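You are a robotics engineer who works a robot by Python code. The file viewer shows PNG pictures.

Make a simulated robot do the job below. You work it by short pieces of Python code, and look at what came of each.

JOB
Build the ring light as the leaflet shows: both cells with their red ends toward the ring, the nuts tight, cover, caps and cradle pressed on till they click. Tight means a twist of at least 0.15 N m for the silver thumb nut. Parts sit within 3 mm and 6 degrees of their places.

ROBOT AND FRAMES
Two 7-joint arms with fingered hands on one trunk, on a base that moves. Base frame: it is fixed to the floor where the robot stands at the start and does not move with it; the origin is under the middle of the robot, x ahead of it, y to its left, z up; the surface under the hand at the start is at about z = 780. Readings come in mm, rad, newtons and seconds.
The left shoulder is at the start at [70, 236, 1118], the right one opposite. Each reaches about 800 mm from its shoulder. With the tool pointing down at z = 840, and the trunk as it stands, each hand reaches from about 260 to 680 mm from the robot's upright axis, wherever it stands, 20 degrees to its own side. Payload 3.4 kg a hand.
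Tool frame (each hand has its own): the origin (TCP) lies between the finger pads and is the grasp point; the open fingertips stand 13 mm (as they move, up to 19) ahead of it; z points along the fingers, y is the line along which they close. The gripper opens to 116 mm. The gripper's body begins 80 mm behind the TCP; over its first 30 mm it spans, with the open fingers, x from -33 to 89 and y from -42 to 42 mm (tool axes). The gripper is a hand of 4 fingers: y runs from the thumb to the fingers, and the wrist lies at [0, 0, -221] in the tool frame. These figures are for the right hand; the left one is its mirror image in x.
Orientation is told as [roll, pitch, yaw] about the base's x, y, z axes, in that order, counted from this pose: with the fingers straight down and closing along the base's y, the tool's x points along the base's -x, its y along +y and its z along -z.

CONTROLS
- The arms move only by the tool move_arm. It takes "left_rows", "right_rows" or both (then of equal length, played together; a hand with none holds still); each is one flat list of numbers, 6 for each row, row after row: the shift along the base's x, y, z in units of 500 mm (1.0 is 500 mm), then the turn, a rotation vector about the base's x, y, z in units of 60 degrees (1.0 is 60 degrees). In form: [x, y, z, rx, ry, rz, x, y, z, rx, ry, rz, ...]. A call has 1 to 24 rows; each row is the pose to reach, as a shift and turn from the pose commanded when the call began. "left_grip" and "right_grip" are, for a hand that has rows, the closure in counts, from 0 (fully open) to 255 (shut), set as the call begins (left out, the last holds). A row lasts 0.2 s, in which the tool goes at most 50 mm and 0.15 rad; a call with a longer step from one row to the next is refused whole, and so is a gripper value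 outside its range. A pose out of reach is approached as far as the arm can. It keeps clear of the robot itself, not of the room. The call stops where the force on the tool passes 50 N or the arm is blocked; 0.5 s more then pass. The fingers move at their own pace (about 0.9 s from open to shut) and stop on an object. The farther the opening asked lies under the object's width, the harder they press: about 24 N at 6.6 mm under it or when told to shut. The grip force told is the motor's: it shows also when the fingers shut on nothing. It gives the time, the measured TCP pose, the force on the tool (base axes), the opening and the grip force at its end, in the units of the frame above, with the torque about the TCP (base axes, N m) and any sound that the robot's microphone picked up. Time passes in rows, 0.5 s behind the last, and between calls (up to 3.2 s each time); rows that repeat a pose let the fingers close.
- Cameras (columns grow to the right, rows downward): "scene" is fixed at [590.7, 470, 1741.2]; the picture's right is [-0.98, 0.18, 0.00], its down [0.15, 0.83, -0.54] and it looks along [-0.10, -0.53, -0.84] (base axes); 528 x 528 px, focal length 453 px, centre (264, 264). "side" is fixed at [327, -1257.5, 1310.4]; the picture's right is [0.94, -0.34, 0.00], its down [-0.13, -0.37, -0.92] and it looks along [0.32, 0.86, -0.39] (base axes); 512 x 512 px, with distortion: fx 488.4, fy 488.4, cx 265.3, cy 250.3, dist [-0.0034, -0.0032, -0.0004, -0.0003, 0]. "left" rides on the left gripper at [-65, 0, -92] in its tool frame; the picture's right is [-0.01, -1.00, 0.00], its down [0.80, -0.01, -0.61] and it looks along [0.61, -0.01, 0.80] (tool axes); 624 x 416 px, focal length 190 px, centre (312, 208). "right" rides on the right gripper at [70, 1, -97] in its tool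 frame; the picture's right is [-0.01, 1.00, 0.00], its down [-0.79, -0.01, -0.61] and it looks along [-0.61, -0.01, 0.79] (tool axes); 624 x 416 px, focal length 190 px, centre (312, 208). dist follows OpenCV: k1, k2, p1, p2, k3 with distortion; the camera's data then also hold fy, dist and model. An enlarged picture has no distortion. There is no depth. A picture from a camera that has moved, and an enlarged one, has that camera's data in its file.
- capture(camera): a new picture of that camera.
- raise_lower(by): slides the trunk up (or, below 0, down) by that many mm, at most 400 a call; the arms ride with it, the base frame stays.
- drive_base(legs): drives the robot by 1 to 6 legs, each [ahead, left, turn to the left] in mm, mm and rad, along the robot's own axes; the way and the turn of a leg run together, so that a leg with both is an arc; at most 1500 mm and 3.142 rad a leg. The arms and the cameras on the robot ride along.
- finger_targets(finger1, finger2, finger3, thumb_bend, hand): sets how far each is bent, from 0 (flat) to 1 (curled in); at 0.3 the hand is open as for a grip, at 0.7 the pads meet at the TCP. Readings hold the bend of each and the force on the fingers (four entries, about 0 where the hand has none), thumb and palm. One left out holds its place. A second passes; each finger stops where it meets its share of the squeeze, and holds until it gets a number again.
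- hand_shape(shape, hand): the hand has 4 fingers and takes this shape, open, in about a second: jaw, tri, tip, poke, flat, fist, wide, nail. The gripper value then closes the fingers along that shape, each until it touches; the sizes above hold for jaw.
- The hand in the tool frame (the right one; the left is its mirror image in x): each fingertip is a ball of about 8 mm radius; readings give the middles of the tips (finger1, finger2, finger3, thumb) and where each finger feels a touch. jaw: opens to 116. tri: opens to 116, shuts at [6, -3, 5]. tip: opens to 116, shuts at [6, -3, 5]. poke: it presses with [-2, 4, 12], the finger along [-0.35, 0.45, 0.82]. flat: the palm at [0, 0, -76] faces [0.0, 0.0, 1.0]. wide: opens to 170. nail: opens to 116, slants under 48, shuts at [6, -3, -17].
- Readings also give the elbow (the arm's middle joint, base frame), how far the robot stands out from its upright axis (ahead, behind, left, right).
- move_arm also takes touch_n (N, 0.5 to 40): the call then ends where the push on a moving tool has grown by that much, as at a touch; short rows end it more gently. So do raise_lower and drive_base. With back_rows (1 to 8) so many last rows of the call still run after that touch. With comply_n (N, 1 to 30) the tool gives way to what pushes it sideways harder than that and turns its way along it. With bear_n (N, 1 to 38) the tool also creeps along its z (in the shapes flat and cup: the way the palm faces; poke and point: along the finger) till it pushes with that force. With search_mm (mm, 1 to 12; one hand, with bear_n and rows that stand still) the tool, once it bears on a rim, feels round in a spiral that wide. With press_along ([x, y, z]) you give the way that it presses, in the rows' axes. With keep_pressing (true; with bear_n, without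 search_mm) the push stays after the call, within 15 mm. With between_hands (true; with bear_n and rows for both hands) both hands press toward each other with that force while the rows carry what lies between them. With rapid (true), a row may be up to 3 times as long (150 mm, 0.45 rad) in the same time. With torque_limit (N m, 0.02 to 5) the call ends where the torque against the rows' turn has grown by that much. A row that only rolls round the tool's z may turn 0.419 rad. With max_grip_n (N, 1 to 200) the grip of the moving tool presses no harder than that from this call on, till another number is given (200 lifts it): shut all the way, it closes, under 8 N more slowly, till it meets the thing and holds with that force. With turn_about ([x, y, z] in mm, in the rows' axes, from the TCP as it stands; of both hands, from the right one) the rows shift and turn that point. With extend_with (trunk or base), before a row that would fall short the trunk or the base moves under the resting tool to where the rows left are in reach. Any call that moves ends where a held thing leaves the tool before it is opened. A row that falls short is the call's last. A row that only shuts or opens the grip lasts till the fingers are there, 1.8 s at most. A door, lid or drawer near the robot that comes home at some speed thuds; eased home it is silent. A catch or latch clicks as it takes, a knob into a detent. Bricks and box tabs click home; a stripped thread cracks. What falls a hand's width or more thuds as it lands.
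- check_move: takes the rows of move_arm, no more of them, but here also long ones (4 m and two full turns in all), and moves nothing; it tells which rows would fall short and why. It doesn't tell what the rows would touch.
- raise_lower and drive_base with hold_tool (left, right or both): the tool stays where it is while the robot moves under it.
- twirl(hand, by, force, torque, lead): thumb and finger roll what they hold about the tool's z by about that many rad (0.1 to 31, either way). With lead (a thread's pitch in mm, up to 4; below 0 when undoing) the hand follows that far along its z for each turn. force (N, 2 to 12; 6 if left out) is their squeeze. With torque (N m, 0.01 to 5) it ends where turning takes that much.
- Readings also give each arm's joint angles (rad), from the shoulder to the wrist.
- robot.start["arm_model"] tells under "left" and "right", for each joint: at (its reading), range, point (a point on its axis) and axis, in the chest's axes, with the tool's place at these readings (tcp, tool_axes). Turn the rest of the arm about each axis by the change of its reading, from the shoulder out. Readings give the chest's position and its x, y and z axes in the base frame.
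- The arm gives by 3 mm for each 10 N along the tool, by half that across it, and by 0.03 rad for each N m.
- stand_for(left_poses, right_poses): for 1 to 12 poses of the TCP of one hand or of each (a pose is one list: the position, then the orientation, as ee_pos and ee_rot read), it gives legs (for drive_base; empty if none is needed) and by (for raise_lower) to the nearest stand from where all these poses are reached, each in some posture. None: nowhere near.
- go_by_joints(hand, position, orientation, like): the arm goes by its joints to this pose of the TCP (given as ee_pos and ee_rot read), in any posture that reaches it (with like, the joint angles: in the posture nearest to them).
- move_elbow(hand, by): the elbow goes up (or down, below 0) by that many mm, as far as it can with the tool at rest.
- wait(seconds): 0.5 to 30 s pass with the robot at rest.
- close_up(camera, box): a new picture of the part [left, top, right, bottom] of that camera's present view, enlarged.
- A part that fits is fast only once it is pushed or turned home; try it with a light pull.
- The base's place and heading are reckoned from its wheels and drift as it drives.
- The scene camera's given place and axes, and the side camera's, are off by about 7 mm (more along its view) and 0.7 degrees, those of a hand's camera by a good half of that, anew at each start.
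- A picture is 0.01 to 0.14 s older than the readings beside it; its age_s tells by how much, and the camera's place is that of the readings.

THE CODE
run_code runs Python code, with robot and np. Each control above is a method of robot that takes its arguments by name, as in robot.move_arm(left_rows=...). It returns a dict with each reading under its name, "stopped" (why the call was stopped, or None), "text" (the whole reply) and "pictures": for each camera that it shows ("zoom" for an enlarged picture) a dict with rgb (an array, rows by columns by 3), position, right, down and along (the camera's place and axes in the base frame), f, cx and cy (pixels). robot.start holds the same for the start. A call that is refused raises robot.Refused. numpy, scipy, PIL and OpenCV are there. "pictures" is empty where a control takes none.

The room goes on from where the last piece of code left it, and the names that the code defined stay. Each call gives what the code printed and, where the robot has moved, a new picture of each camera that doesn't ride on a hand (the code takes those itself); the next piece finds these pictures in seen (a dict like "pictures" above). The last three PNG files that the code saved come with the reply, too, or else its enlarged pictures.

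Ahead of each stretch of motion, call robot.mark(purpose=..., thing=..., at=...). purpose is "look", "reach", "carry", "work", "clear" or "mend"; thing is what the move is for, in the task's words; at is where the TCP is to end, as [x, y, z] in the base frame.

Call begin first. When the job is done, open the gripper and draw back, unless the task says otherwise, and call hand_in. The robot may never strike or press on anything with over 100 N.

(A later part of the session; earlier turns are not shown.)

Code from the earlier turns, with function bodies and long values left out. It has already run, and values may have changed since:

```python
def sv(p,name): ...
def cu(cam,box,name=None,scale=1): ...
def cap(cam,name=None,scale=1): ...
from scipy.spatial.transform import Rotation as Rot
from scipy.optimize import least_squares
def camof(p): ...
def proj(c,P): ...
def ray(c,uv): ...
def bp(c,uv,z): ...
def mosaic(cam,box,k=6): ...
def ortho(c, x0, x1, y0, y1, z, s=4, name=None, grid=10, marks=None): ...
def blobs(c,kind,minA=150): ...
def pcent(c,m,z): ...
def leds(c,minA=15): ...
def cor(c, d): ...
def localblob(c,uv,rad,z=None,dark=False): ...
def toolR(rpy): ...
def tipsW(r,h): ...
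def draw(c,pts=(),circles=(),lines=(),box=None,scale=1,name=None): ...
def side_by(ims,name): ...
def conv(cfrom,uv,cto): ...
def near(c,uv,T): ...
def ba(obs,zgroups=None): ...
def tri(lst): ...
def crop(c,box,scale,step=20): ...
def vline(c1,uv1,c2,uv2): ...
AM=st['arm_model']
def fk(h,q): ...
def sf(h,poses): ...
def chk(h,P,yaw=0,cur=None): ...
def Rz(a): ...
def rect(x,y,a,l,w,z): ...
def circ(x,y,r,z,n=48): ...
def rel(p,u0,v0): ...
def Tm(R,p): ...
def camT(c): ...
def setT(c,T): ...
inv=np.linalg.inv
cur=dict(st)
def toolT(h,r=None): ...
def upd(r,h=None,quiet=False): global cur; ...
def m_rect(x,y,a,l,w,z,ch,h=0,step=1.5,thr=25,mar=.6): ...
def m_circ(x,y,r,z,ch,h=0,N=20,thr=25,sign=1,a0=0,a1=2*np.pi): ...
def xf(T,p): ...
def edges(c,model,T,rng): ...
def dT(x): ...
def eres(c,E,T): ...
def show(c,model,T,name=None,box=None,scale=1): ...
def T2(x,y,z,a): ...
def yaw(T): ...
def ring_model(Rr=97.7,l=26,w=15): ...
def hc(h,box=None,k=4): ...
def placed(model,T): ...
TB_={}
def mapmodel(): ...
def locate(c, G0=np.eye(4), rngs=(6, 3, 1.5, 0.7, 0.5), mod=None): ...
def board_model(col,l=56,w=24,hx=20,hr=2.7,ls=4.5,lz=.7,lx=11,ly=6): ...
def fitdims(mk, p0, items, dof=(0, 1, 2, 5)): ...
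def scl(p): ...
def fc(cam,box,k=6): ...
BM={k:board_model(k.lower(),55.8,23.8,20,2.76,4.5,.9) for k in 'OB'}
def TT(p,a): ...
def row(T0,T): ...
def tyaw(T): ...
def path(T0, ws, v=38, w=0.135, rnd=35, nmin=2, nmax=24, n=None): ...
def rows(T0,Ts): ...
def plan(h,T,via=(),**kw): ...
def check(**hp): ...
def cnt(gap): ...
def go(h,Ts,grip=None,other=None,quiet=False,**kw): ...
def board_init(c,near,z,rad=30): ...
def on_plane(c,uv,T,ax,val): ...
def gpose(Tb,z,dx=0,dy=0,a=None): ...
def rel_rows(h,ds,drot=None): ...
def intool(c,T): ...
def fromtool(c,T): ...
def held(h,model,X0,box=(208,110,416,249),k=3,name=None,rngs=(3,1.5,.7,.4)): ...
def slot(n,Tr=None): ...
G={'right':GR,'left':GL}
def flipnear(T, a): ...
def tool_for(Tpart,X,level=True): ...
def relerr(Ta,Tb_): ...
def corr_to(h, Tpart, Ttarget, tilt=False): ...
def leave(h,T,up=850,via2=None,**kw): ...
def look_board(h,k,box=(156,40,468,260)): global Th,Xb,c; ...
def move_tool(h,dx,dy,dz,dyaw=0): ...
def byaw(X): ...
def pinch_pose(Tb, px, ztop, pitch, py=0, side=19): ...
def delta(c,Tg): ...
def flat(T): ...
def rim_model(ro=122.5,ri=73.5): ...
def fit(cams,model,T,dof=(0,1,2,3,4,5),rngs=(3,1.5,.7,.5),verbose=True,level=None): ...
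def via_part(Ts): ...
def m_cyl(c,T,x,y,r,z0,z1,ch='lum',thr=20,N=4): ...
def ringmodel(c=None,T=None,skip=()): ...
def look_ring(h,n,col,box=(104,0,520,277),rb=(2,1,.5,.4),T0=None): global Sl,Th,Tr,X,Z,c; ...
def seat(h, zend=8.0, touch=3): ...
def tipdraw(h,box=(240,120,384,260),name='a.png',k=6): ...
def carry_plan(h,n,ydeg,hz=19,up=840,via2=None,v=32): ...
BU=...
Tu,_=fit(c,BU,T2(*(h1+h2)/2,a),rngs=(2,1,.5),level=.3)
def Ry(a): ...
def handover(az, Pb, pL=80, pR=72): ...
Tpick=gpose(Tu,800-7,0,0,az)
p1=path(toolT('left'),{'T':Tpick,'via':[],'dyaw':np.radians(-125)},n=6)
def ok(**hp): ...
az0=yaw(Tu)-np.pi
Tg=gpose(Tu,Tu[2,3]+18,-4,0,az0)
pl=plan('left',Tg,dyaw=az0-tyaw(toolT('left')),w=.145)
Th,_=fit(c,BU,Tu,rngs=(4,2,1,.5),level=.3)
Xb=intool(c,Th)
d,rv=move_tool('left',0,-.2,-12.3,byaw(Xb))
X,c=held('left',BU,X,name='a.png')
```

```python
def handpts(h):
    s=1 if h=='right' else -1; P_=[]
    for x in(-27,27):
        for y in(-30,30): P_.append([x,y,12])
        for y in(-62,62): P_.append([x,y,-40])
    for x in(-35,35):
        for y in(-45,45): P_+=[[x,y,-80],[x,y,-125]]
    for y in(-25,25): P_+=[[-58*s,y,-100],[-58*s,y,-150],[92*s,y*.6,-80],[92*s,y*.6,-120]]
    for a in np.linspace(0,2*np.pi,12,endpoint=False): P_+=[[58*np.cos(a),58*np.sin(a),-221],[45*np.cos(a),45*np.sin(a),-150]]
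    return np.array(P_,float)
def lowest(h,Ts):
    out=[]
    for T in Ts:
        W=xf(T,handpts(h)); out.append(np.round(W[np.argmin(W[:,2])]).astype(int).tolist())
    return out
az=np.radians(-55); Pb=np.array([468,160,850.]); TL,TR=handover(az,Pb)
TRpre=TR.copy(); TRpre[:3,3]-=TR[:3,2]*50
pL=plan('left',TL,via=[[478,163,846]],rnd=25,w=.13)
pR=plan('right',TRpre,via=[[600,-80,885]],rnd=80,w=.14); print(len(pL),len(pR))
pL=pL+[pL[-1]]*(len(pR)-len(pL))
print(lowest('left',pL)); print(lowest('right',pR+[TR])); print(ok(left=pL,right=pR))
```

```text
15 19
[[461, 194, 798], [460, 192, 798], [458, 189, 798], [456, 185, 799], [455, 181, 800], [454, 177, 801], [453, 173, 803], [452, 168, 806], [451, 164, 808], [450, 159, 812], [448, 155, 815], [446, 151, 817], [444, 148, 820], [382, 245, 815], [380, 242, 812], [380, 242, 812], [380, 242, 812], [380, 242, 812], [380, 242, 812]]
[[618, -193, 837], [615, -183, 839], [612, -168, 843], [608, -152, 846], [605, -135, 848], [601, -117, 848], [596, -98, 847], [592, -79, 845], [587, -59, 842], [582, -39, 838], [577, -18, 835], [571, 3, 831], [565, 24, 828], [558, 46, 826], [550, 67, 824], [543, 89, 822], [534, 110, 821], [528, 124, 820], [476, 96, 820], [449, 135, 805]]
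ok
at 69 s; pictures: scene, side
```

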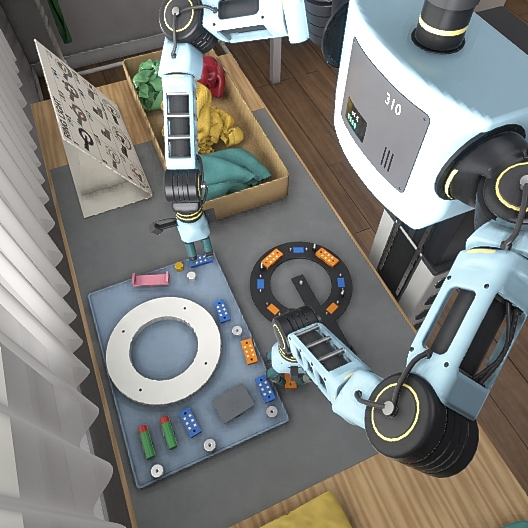

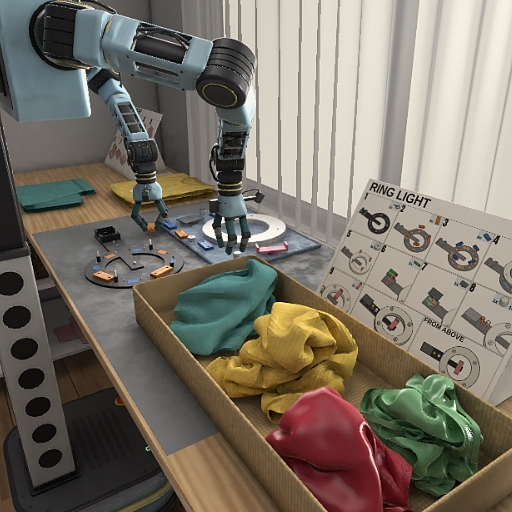

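```python
Pb=np.array([468,160,858.]); TL,TR=handover(az,Pb)
TRpre=TR.copy(); TRpre[:3,3]-=TR[:3,2]*50
pR=plan('right',TRpre,via=[[600,-80,890]],rnd=80,w=.14)
pL=plan('left',TL,via=[[478,163,850]],rnd=25,n=len(pR))
robot.mark(purpose='mend',thing='orange LED board',at=[float(v) for v in TL[:3,3]])
if ok(left=pL,right=pR)=='ok':
    go('left',pL,other=('right',pR,cnt(34)))
    X,cl=held('left',BU,X); print(cur['right_fingertips'],cur['right_joint angles'])
    cr_=hc('right',[156,60,468,300],3); side_by([cl['rgb'],cr_['rgb']],'a.png'); cu('side',[90,150,200,260],'b.png',1.6)
```

```text
t 73.6 stopped: stopped in row 19 (left hand): the held thing left the tool; the commanded pose is now the measured one ["left joints allow a turn about the tool's z of: [1.396, -4.712]", "right joints allow a turn about the tool's z of: [4.014, -1.92]", 'stopped in row 19 (left hand): the held thing left the tool; the commanded pose is now the measured one']
  left [462.2, 170.1, 859.3] [  0.17 -79.41 -55.29] F [-0.4, 0.2, 0.4] M [0.0, -0.02, -0.05] gap 3.2 grip 0.1 ff [0.1, 0.0, 0.0, 0.0, 0.1, 0.1]
  right [503.2, 110.3, 857.9] [ -1.6   72.14 -57.18] F [-0.1, 0.1, 0.8] M [0.02, -0.02, -0.01] gap 33.9 grip 0.1 ff [0.0, 0.1, 0.0, 0.0, 0.0, 0.0]
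  err [ 0.43 -2.44  0.35] [-0.5  -0.31  0.12] q [0.773, 0.99, -2.246, 1.491, -2.314, -1.033, -1.695] chest z 1327.5
  tips [[-19.1, 7.9, 5.3], [19.5, 9.3, 3.8], [18.8, -9.3, 4.1], [-19.0, -9.3, 4.2]]
  fit [471.31 178.16 861.2 ] [162.63  59.09 -19.06] n 19 inl 13 med 0.27
  in tool [-1.59 11.42 -2.3 ] [-53.   -41.44   0.2 ]
[[18.5, 25.0, 5.9], [-18.7, 24.5, 4.9], [-18.9, -25.2, 5.2], [19.6, -24.8, 5.0]] [1.098, 0.073, -2.447, 1.026, -2.627, -0.887, -1.058]
at 74 s; pictures: scene, side, a.png, b.png
```

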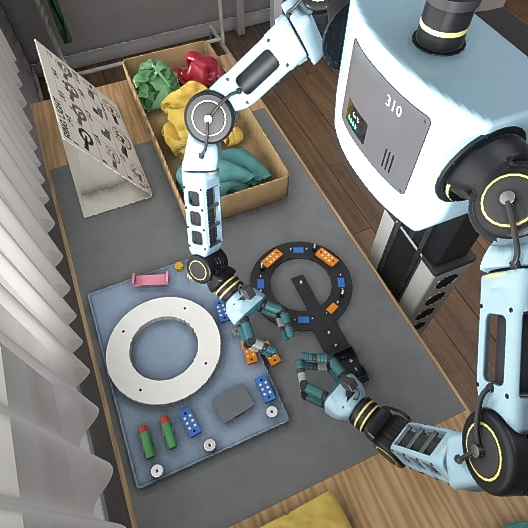

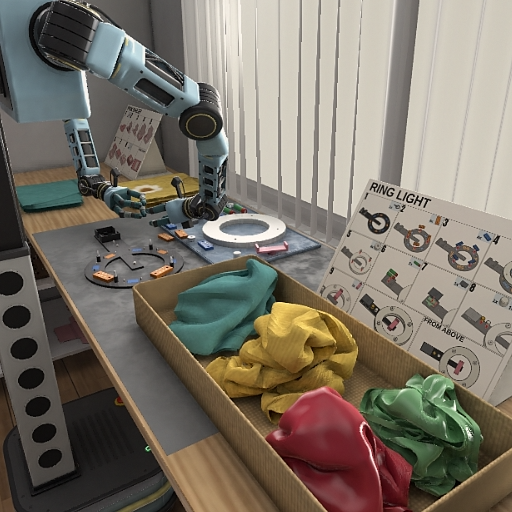

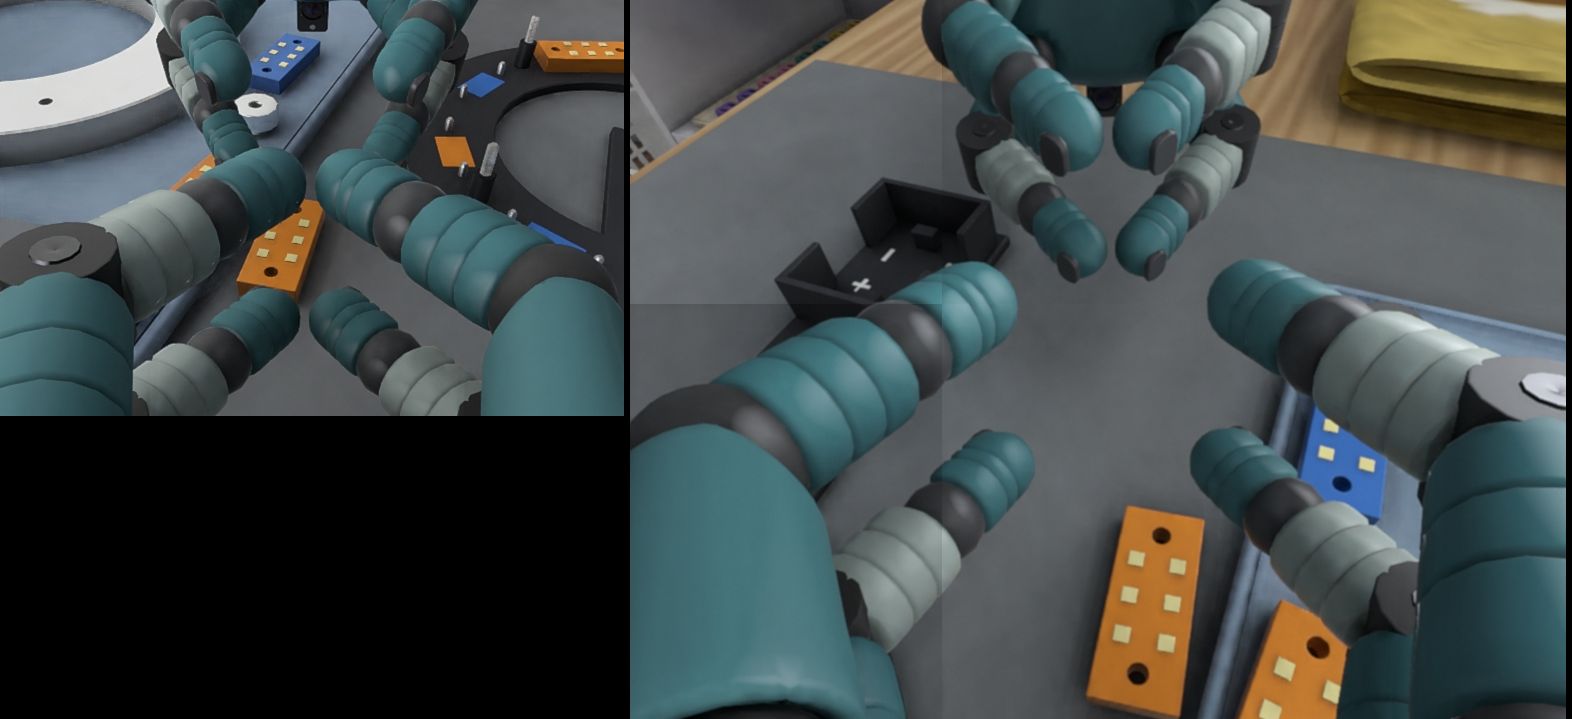

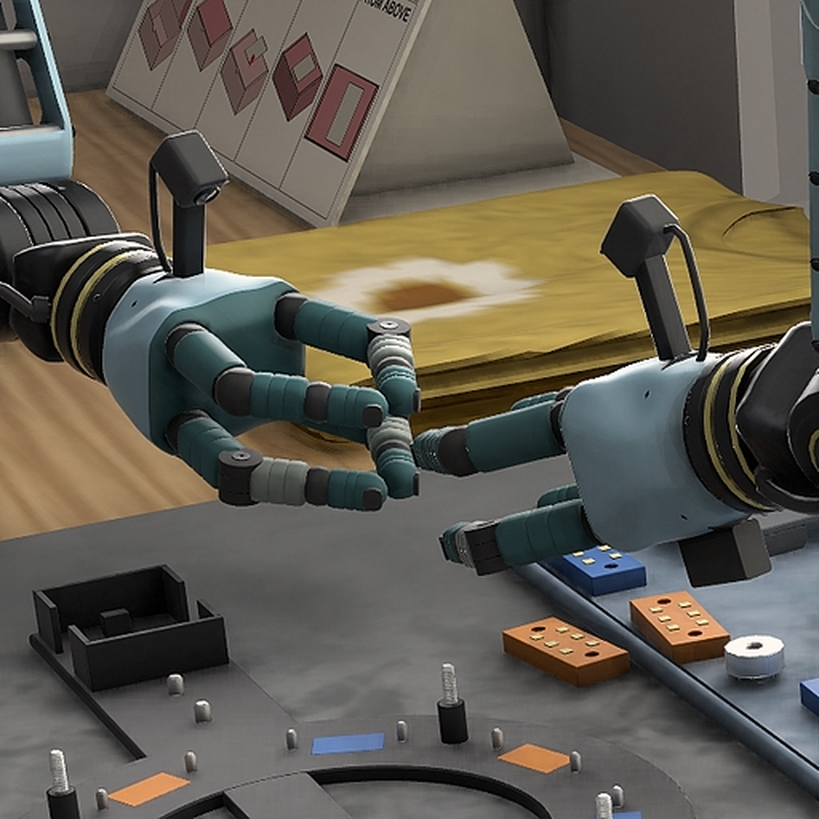

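```python
def drift(h,q0,q1,T,N=40):
    q0=np.array(q0); q1=np.array(q1); qd=(q1-q0)/T; tot=np.zeros(3); e=1e-2
    for s in (np.arange(N)+.5)/N:
        q=q0+(q1-q0)*s; p,R_,_,_=fk(h,q); a=(fk(h,q+qd*e)[0]-2*p+fk(h,q-qd*e)[0])/e**2
        tot+=-R_.T@a*T/N
    return tot
print('O2 ok  ',drift('right',[1.388,.4,-1.405,1.03,-1.761,1.562,3.016],[.836,.773,-1.96,2.084,-2.56,1.173,2.8],2.6))
print('O1 drop',drift('right',[1.094,.538,-1.953,1.569,-2.063,.984,1.415],[.89,.41,-2.286,2.227,-2.7,1.368,1.801],2.0))
print('O4 drop',drift('left',[.995,.681,-1.712,1.325,-1.937,.986,-.766],[.937,.775,-1.792,2.0,-2.313,1.234,.066],1.5))
print('O4 drop',drift('left',[1.183,.679,-2.182,1.888,-2.257,.925,-2.0],[.773,.99,-2.246,1.491,-2.314,-1.033,-1.695],3.4))
cb=hc('right',[260,180,468,330],4); Ti=board_init(cb,bp(cb,(int(cb['rgb'].shape[1]*.38),int(cb['rgb'].shape[0]*.55)),787),787.2,25); Tq,_=fit(cb,BM['O'],Ti,rngs=(3,1.5,.7,.4),level=.3)
q=fc('side',[120,195,205,280]); Tq2,_=fit(q,BM['O'],flat(Tq),dof=(0,1,5),rngs=(3,1.5,.7,.4))
side_by([show(cb,BM['O'],Tq),show(q,BM['O'],Tq2)],'a.png'); print(robot.start['text'][-300:]); print(cur['text'][-700:])
```

```text
O2 ok   [-160.08  -11.16  184.  ]
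O1 drop [-26.35  43.49 105.2 ]
O4 drop [ 12.53 -25.06  50.7 ]
O4 drop [-22.27 -12.97 167.63]
  leds 6
  fit [518.98 103.77 787.82] [  0.06   0.38 111.61] n 169 inl 169 med 0.22
  fit [518.25 105.62 787.82] [  0.     0.   113.13] n 136 inl 117 med 0.38
 -1.587, 2.011, 2.426]
right_elbow: [290.8, -400.4, 1121.6]
trunk travel left (down, up): [-625.0, 315.0]
robot x, y, heading: [0.4, -0.0, -0.002]
stands out: [545.0, 263.0, 519.0, 477.0]
chest position: [2.6, 0.6, 1118.1]
chest axes: [[1.0, 0.0, -0.0029], [0.0, 1.0, -0.0002], [0.0029, 0.0002, 1.0]]
right_fingertips: [[18.5, 25.0, 5.9], [-18.7, 24.5, 4.9], [-18.9, -25.2, 5.2], [19.6, -24.8, 5.0]]
right_joint angles: [1.098, 0.073, -2.447, 1.026, -2.627, -0.887, -1.058]
right_elbow: [569.3, -220.6, 1183.7]
left joints allow a turn about the tool's z of: [1.396, -4.712]
right joints allow a turn about the tool's z of: [4.014, -1.92]
trunk travel left (down, up): [-833.0, 107.0]
robot x, y, heading: [224.3, -54.3, 0.213]
stands out: [451.0, 263.0, 525.0, 311.0]
chest position: [222.0, -51.1, 1327.5]
chest axes: [[0.9782, 0.2076, -0.0021], [-0.2076, 0.9782, -0.001], [0.0018, 0.0014, 1.0]]
stopped in row 19 (left hand): the held thing left the tool; the commanded pose is now the measured one
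at 74 s; pictures: a.png
```

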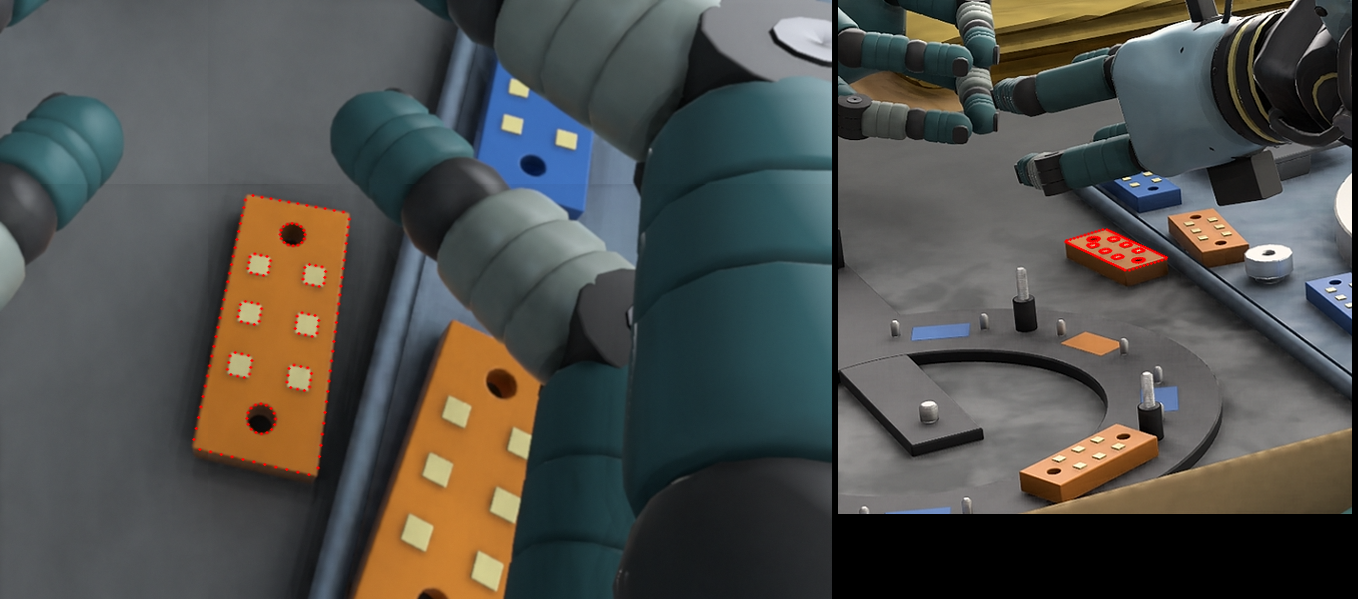

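```python
Tq=flat(Tq); Tq[2,3]=787.0
def endpinch(Tb,z,side=19,lat=0):
    a=yaw(Tb)+np.pi/2; R_=TT([0,0,0],a)[:3,:3]; return Tm(R_,Tb[:3,3]+[0,0,z]+R_@[-side+lat,0,0])
Tg=endpinch(Tq,30,lat=-2); print(Tg[:3,3],np.degrees(tyaw(Tg)))
pR=plan('right',Tg,via=[[505,100,862]],rnd=30,w=.14)
TLp=TT([530,270,880],np.radians(-70)); pL=plan('left',TLp,via=[[455,215,875]],rnd=60,n=len(pR))
print(len(pR),ok(left=pL,right=pR)); print(lowest('right',pR)); print(lowest('left',pL))
d=[min(np.linalg.norm(xf(a,handpts('left'))[:,None]-xf(b,handpts('right'))[None],axis=-1).min(),999) for a,b in zip(pL,pR)]; print(np.round(d))
```

```text
[499.46  96.04 817.  ] -158.38805559405418
17 left hand would fall short: row 8, 9, 10, 11, 12, 13, 14, 15, 16, 17 (row 8: joint 3, 5 at its end (1 is at the shoulder); short by 6.0 mm and 0.052 r
[[527, 127, 828], [527, 121, 827], [528, 113, 827], [528, 105, 823], [527, 98, 819], [525, 92, 816], [522, 86, 813], [520, 81, 810], [516, 76, 808], [512, 71, 807], [508, 67, 805], [504, 64, 805], [499, 62, 804], [495, 60, 804], [490, 59, 805], [487, 58, 805], [463, 114, 805]]
[[379, 249, 825], [439, 158, 833], [436, 170, 835], [433, 181, 838], [433, 192, 840], [434, 203, 843], [438, 213, 845], [442, 223, 847], [448, 232, 849], [453, 240, 851], [460, 248, 854], [466, 256, 856], [472, 264, 859], [479, 271, 862], [486, 278, 865], [490, 283, 867], [511, 234, 868]]
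[37. 41. 46. 51. 55. 58. 61. 64. 67. 72. 74. 71. 69. 61. 53. 48. 46.]
at 74 s; pictures: scene, side
```

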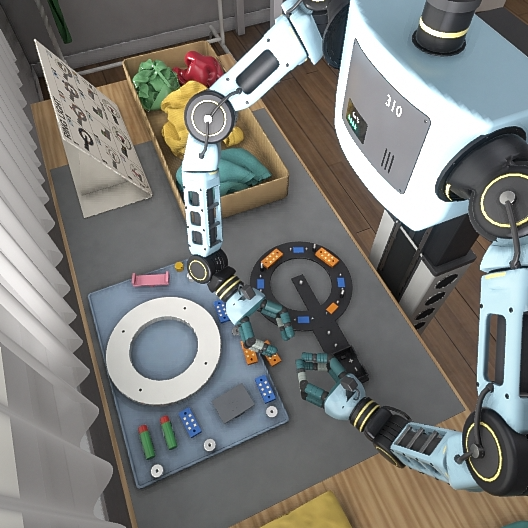

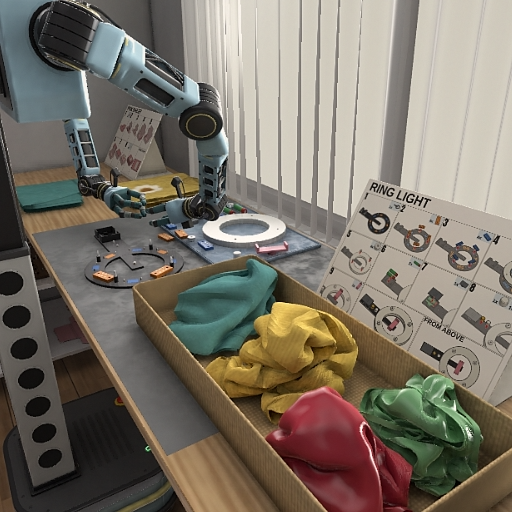

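```python
Tg=endpinch(Tq,36,lat=-2); pR=plan('right',Tg,via=[[505,100,868]],rnd=30,w=.14)
for pos,yd,via in (([530,290,880],-100,[[470,200,875]]),([560,300,880],-84,[[490,210,880]]),([600,280,880],-84,[[520,200,885]]),([520,300,900],-110,[[480,200,885]]),([600,280,880],-60,[[540,200,885]]),([450,300,880],-70,[[430,220,880]]),([450,320,880],-30,[[430,220,880]])):
    pL=plan('left',TT(pos,np.radians(yd)),via=via,rnd=60,n=len(pR))
    d=[np.linalg.norm(xf(a,handpts('left'))[:,None]-xf(b,handpts('right'))[None],axis=-1).min() for a,b in zip(pL,pR)]
    print(pos,yd,ok(left=pL)[:110],'|',ok(left=pL,right=pR)[:60],np.round(min(d)))
```

```text
[530, 290, 880] -100 left hand would fall short: row 7, 8, 9, 10, 11, 12, 13, 14, 15, 16, 17 (row 7: joint 3, 5 at its end (1 is at | left hand would fall short: row 7, 8, 9, 10, 11, 12, 13, 14, 37.0
[560, 300, 880] -84 left hand would fall short: row 8, 9, 10, 11, 12, 13, 14, 15, 16, 17 (row 8: joint 3, 5 at its end (1 is at th | left hand would fall short: row 8, 9, 10, 11, 12, 13, 14, 15 36.0
[600, 280, 880] -84 left hand would fall short: row 8, 9, 10, 11, 12, 13, 14, 15, 16, 17 (row 8: joint 3, 5 at its end (1 is at th | left hand would fall short: row 8, 9, 10, 11, 12, 13, 14, 15 31.0
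[520, 300, 900] -110 left hand would fall short: row 7, 8, 9, 10, 11, 12, 13, 14, 15, 16, 17 (row 7: joint 3, 5 at its end (1 is at | left hand would fall short: row 7, 8, 9, 10, 11, 12, 13, 14, 36.0
[600, 280, 880] -60 left hand would fall short: row 9, 10, 11, 12, 13, 14, 15, 16, 17 (row 9: joint 3, 5 at its end (1 is at the s | left hand would fall short: row 9, 10, 11, 12, 13, 14, 15, 1 28.0
[450, 300, 880] -70 left hand would fall short: row 8, 9, 10, 11, 12, 13, 14, 15, 16, 17 (row 8: joint 3, 5 at its end (1 is at th | left hand would fall short: row 8, 9, 10, 11, 12, 13, 14, 15 38.0
[450, 320, 880] -30 left hand would fall short: row 9 (row 9: joint 3 at its end (1 is at the shoulder); short by 5.0 mm and 0.035 | left hand would fall short: row 9 (row 9: joint 3 at its end 38.0
at 74 s; pictures: scene, side
```

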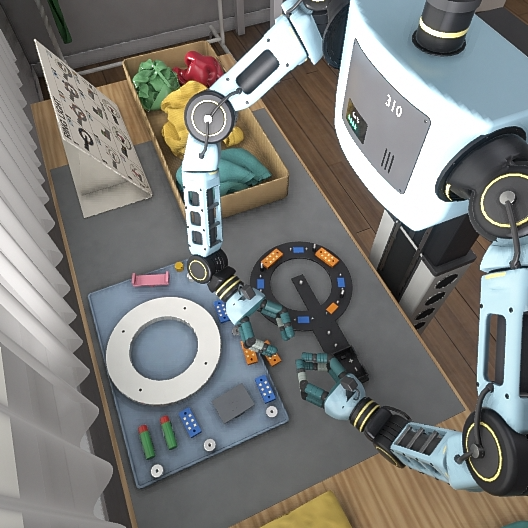

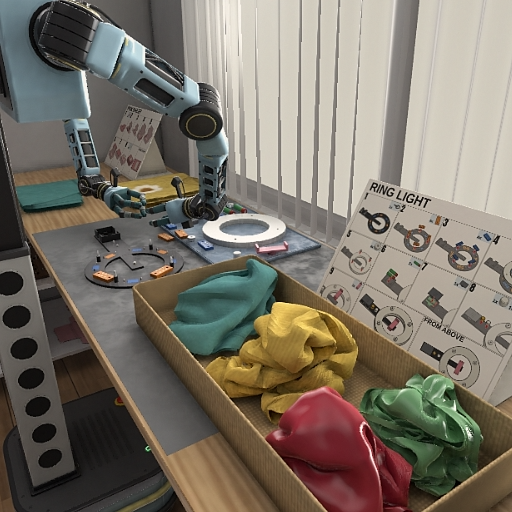

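```python
def chestT(): return Tm(np.array(cur['chest axes']).T,cur['chest position'])
def fkT(h,q): p,R_,_,_=fk(h,q); return chestT()@Tm(R_,p)
def ik(h,T,q0):
    q0=np.array(q0,float); lo,hi=np.array(AM[h]['range']).T
    def res(q):
        F=fkT(h,q); return np.r_[F[:3,3]-T[:3,3],300*Rot.from_matrix(F[:3,:3]@T[:3,:3].T).as_rotvec(),(q-q0)*.5]
    return least_squares(res,np.clip(q0,lo+.02,hi-.02),bounds=(lo+.01,hi-.01)).x
def jpath(h,T,like,n,lift=0):
    q0=np.array(cur[h+'_joint angles']); q1=ik(h,T,like); E0=toolT(h)[:3,3]-fkT(h,q0)[:3,3]
    sp=np.minimum(1,np.minimum((np.arange(n)+1)/3,(n-np.arange(n))/3)); f=np.cumsum(sp)/sp.sum(); out=[]
    for s in f:
        F=fkT(h,q0+(q1-q0)*s); F[:3,3]+=E0*(1-s)+[0,0,lift*np.sin(np.pi*s)]; out.append(F)
    return out,q1
def steps(h,Ts):
    Ts=[toolT(h)]+Ts; return max(np.linalg.norm(a[:3,3]-b[:3,3]) for a,b in zip(Ts,Ts[1:])),max(Rot.from_matrix(a[:3,:3]@b[:3,:3].T).magnitude() for a,b in zip(Ts,Ts[1:]))
for pos,yd in(([520,300,900],-70),([480,300,900],-50)):
    pL,q1=jpath('left',TT(pos,np.radians(yd)),[1.0,.8,-2.1,1.7,-2.3,1.0,-1.7],len(pR),lift=35)
    d=[np.linalg.norm(xf(a,handpts('left'))[:,None]-xf(b,handpts('right'))[None],axis=-1).min() for a,b in zip(pL,pR)]
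    print(q1,steps('left',pL),ok(left=pL,right=pR),np.round(min(d))); print(lowest('left',pL))
```

```text
[ 1.27  1.16 -1.92  1.98 -1.97  1.06 -2.06] (np.float64(16.448681214573178), 0.10187510527101433) ok 28.0
[[385, 247, 822], [458, 153, 825], [473, 161, 821], [486, 169, 819], [496, 179, 818], [505, 190, 818], [511, 202, 820], [515, 214, 823], [517, 226, 827], [517, 238, 831], [515, 251, 837], [512, 264, 844], [506, 276, 853], [500, 289, 863], [492, 302, 874], [486, 311, 883], [557, 285, 888]]
[ 1.22  1.28 -1.93  2.11 -2.06  1.06 -1.67] (np.float64(16.67426358824834), 0.09639548601100047) ok 28.0
[[383, 247, 823], [454, 152, 827], [464, 158, 824], [473, 166, 823], [480, 174, 824], [485, 183, 825], [488, 193, 827], [489, 204, 830], [488, 215, 834], [485, 226, 838], [481, 238, 844], [475, 250, 850], [468, 262, 857], [460, 275, 866], [496, 327, 876], [489, 336, 884], [520, 299, 888]]
at 74 s; pictures: scene, side
```

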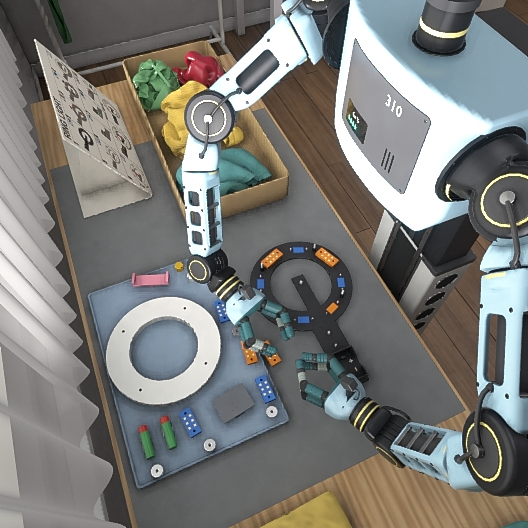

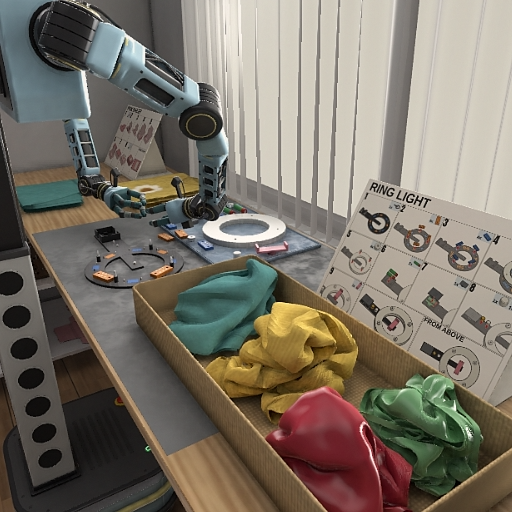

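```python
pL,q1=jpath('left',TT([510,320,900],np.radians(-65)),[1.0,.8,-2.1,1.7,-2.3,1.0,-1.7],14,lift=35)
pR2=[toolT('right')]*2+pR; pL2=pL+[pL[-1]]*(len(pR2)-len(pL))
d=[np.linalg.norm(xf(a,handpts('left'))[:,None]-xf(b,handpts('right'))[None],axis=-1).min() for a,b in zip(pL2,pR2)]
print(steps('left',pL2),np.round(d)); s_=ok(left=pL2,right=pR2); print(s_)
if s_=='ok':
    robot.mark(purpose='mend',thing='orange LED board',at=[499,96,793])
    go('right',pR2,grip=cnt(65),other=('left',pL2,cnt(28))); print(cur['left_joint angles'])
    c=hc('right',[156,40,468,260],3); Th,_=fit(c,BM['O'],Tq,rngs=(5,3,1.5,.7,.4),level=.3); show(c,BM['O'],Th,'a.png')
    print(xf(inv(intool(c,Th)),np.array(cur['right_fingertips'])))
```

```text
(np.float64(20.475515904935307), 0.12799200902075916) [ 33.  33.  32.  28.  36.  50.  65.  82.  99.  99.  97.  97.  99. 102. 103. 100.  97.  91.  85.]
ok
t 78.5 stopped: None ["left joints allow a turn about the tool's z of: [1.047, -5.061]", "right joints allow a turn about the tool's z of: [3.491, -2.967]"]
  left [509.3, 319.0, 899.3] [ -0.23  -0.11 -65.09] F [0.3, 0.7, 0.5] M [0.04, 0.01, 0.02] gap 26.7 grip 0.0 ff [0.1, 0.0, 0.0, 0.1, 0.0, 0.0]
  right [498.4, 98.2, 823.3] [   0.     -0.17 -158.42] F [-0.1, -0.5, -0.3] M [0.0, 0.0, 0.03] gap 65.1 grip 0.0 ff [0.0, 0.0, 0.0, 0.1, 0.0, 0.1]
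  err [ 1.06 -2.16 -0.3 ] [ 0.06 -0.16  0.03] q [0.777, -0.016, -1.667, 1.347, -2.346, 1.354, -0.246] chest z 1325.9
  tips [[18.9, 41.1, 4.3], [-18.3, 39.6, 4.7], [-19.2, -41.1, 4.8], [19.8, -41.2, 5.1]]
[1.478, 1.201, -2.164, 1.997, -1.923, 0.979, -2.002]
  fit [517.56 101.7  787.82] [ -0.06  -0.   111.63] n 153 inl 153 med 0.16
[[-41.02   2.27  31.38]
 [-39.51  39.47  31.08]
 [ 41.19  40.35  31.28]
 [ 41.28   1.35  30.87]]
at 79 s; pictures: scene, side, a.png
```

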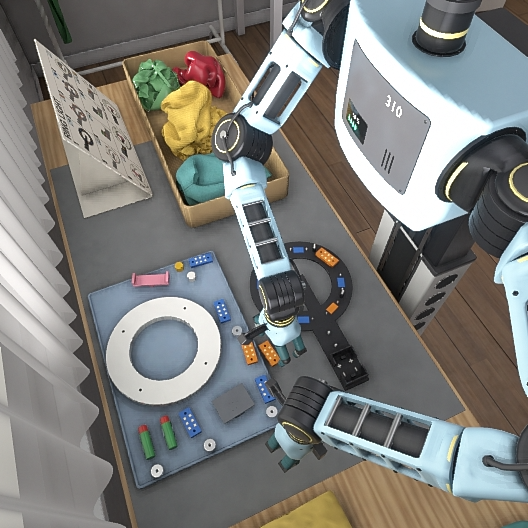

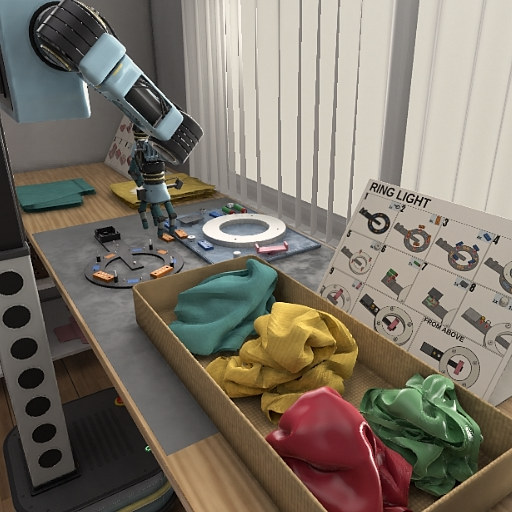

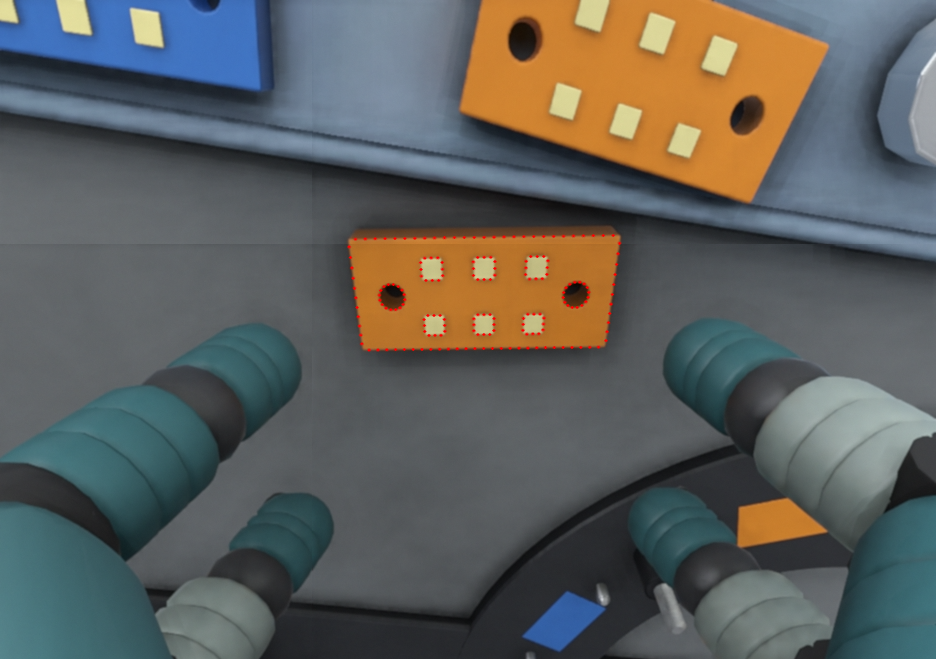

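```python
tb=xf(inv(intool(c,Th)),np.array(cur['right_fingertips'])); dz=-(tb[[0,3],2].mean()-1.7)
d,rv=move_tool('right',1,-.7,dz)
go('right',rel_rows('right',[d*[1,1,.3],d*[1,1,.65],d*[1,1,.9],d],rv)); print(cur.get('right_touch'))
go('right',rel_rows('right',[[0,0,0]]*2),grip=cnt(50),max_grip_n=6); print(cur.get('right_touch'))
c=hc('right',[156,40,468,260],3); Th,_=fit(c,BM['O'],Th,rngs=(5,3,1.5,.7,.4),level=.3); show(c,BM['O'],Th,'a.png'); X=intool(c,Th)
print(xf(inv(X),np.array(cur['right_fingertips'])))
```

```text
t 79.7 stopped: None ["right joints allow a turn about the tool's z of: [2.443, -2.967]"]
  right [499.4, 96.4, 793.8] [   0.     -0.17 -158.42] F [0.3, 0.3, 0.5] M [0.02, 0.01, -0.03] gap 65.1 grip 0.0 ff [0.0, 0.0, 0.1, 0.1, 0.1, 0.0]
  err [-0.33  2.82  0.07] [0. 0. 0.] q [0.742, -0.049, -1.693, 1.232, -2.36, 1.276, -0.281] chest z 1325.9
  tips [[18.9, 41.1, 4.3], [-18.3, 39.6, 4.7], [-19.2, -41.1, 4.8], [19.8, -41.2, 5.1]]
[[17.9, 15.4, 4.8], None, None, [20.4, -10.3, 6.1]]
t 81.8 stopped: None ["right joints allow a turn about the tool's z of: [2.618, -2.967]"]
  right [499.9, 96.2, 793.6] [   0.     -0.06 -158.42] F [0.9, 0.1, 1.8] M [-0.04, -0.08, 0.01] gap 50.3 grip 0.6 ff [3.3, 0.0, 0.1, 0.0, 2.3, 0.0]
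  err [-0.5  0.2  0.2] [-0.04  0.11 -0.  ] q [0.742, -0.047, -1.693, 1.234, -2.36, 1.274, -0.281] chest z 1325.9
  tips [[19.7, 34.7, 4.4], [-19.0, 30.5, 3.2], [-19.4, -31.5, 4.1], [19.0, -34.5, 4.7]]
[[19.2, 31.1, 7.6], None, None, [18.4, -27.0, 4.4]]
  fit [518.07 100.29 787.39] [ -0.08  -0.12 111.65] n 149 inl 145 med 0.26
[[-34.91   1.32   1.96]
 [-30.68  40.01   3.28]
 [ 31.31  40.37   2.51]
 [ 34.29   1.97   1.81]]
at 82 s; pictures: scene, side, a.png
```

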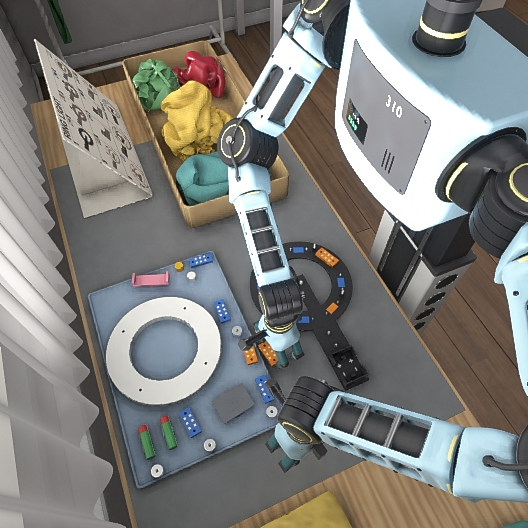

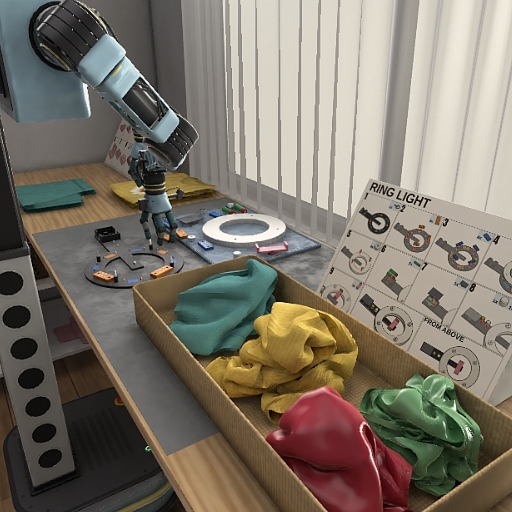

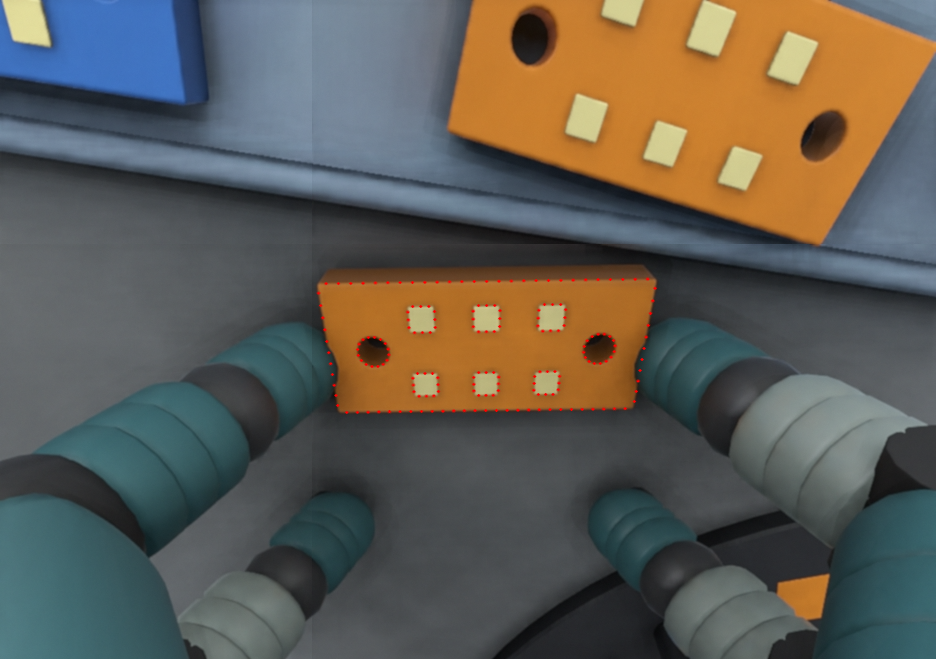

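```python
def upd(r,h=None,quiet=False):
    global cur
    cur={**{k:v for k,v in cur.items() if not k.endswith('_touch')},**{k:v for k,v in r.items() if k!='pictures'}}
    if quiet: return r
    known=('t:','left_','right_','trunk','robot x','stands','chest','stopped')
    ex=[l for l in r['text'].split('\n') if not l.startswith(known) and 'joints allow' not in l]
    print('t',r.get('t'),'stopped:',r.get('stopped'),ex)
    for hh in ([h] if h else ['left','right']):
        print(' ',hh,r[hh+'_ee_pos'],np.degrees(r[hh+'_ee_rot']),'F',r[hh+'_contact_force'],'M',r[hh+'_moment'],'gap',r[hh+'_finger_gap'],'grip',r[hh+'_gripper_force'],'ff',r[hh+'_finger forces'],'touch',r.get(hh+'_touch'))
    return r
print(X[:3,3])
go('right',rel_rows('right',[[-3,1,2],[-10,4.5,3],[-18,8.5,3],[-23,11,1.5],[-24,11.5,-.3]]))
X,c=held('right',BM['O'],X,box=(208,80,416,219),name='a.png'); print(xf(inv(X),np.array(cur['right_fingertips'])))
```

```text
[21.   -0.21  6.43]
t 83.1 stopped: None []
  right [475.4, 107.8, 793.5] [   0.     -0.17 -158.42] F [0.1, -0.1, 0.2] M [0.01, -0.06, 0.01] gap 50.3 grip 1.3 ff [2.2, 0.0, 0.1, 0.0, 2.3, 0.1] touch [[19.1, 29.1, 5.2], None, None, [19.4, -26.5, 5.1]]
  err [ 0.5 -0.1 -0.2] [ 0.04 -0.11  0.  ] q [0.719, -0.096, -1.716, 1.227, -2.382, 1.288, -0.232] chest z 1325.9
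  tips [[19.7, 34.7, 4.4], [-19.0, 30.5, 3.2], [-19.4, -31.5, 4.1], [19.0, -34.5, 4.7]]
  fit [494.03 112.93 788.31] [  1.01   0.13 111.65] n 149 inl 145 med 0.24
  in tool [21.02 -0.12  6.72] [  0.56  -0.91 -90.01]
[[-34.83   1.36   2.16]
 [-30.62  40.07   2.75]
 [ 31.38  40.45   2.08]
 [ 34.37   2.05   2.12]]
at 83 s; pictures: scene, side, a.png
```

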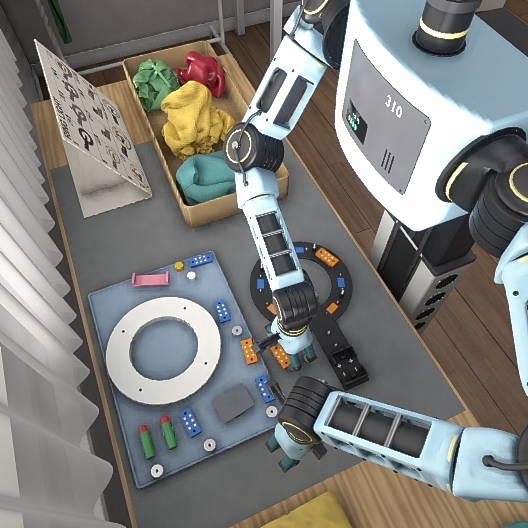

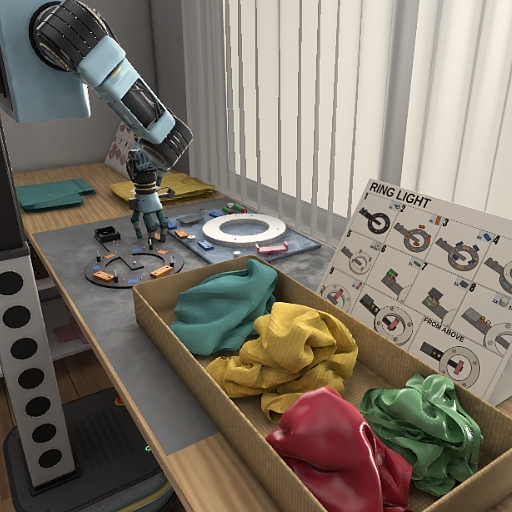

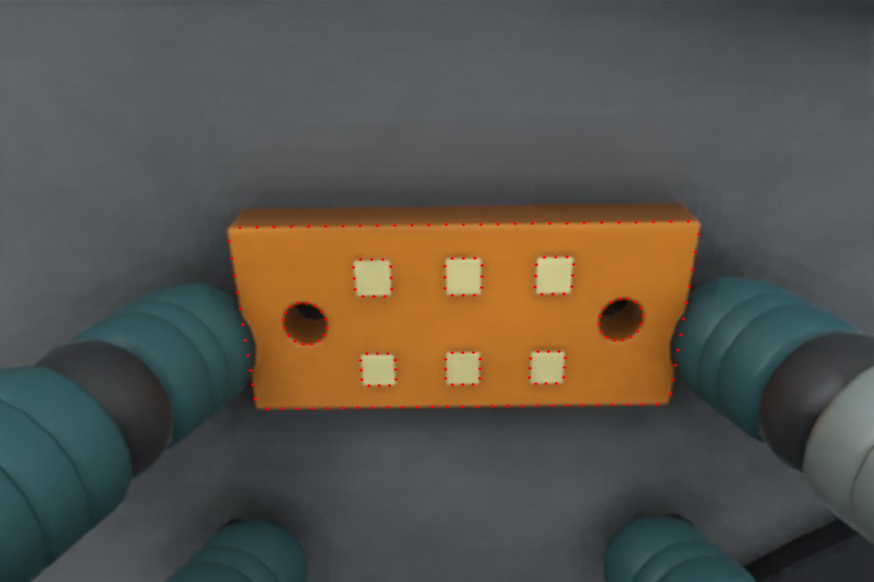

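```python
Tq=flat(fromtool(c,X)); Tq[:3,3]+=toolT('right')[:3,3]-fromtool(c,np.eye(4))[:3,3]
Tg=gpose(Tq,812,0,0,yaw(Tq)); p0=toolT('right')[:3,3]
pl=rel_rows('right',[[0,0,3]])+plan('right',Tg,via=[[p0[0],p0[1],818]],rnd=12,n=14,rwin=(.2,1),dyaw=-np.pi/2)
pl=rel_rows('right',[[0,0,5],[0,0,14]])+path(rel_rows('right',[[0,0,20]])[0],{'T':Tg,'via':[],'dyaw':-np.pi/2},w=.145)
print(steps('right',pl),len(pl))
go('right',pl,grip=cnt(62))
TB_['Ox']=inv(G['right'])@Tq; look_board('right','Ox')
```

```text
(np.float64(9.0), 0.14268480165226488) 15
t 86.5 stopped: None []
  right [494.7, 114.5, 811.7] [  0.06   0.   111.84] F [-0.5, -0.6, 0.2] M [0.03, 0.03, 0.01] gap 62.4 grip 0.1 ff [0.0, 0.1, 0.0, 0.1, 0.0, 0.0] touch None
  err [0.18 1.17 0.3 ] [ 0.02 -0.05 -0.19] q [0.613, -0.101, -1.499, 1.216, -2.531, 1.401, 1.196] chest z 1324.9
  tips [[19.0, 39.1, 4.8], [-18.7, 38.1, 3.9], [-18.8, -38.0, 3.7], [18.9, -38.3, 4.8]]
  fit [494.27 115.25 787.84] [ -0.19  -0.18 -73.2 ] n 169 inl 169 med 0.19
  in tool [ 0.18 -3.66 22.79] [-0.26  0.22  4.97]
at 87 s; pictures: scene, side, a.png, b.png
```

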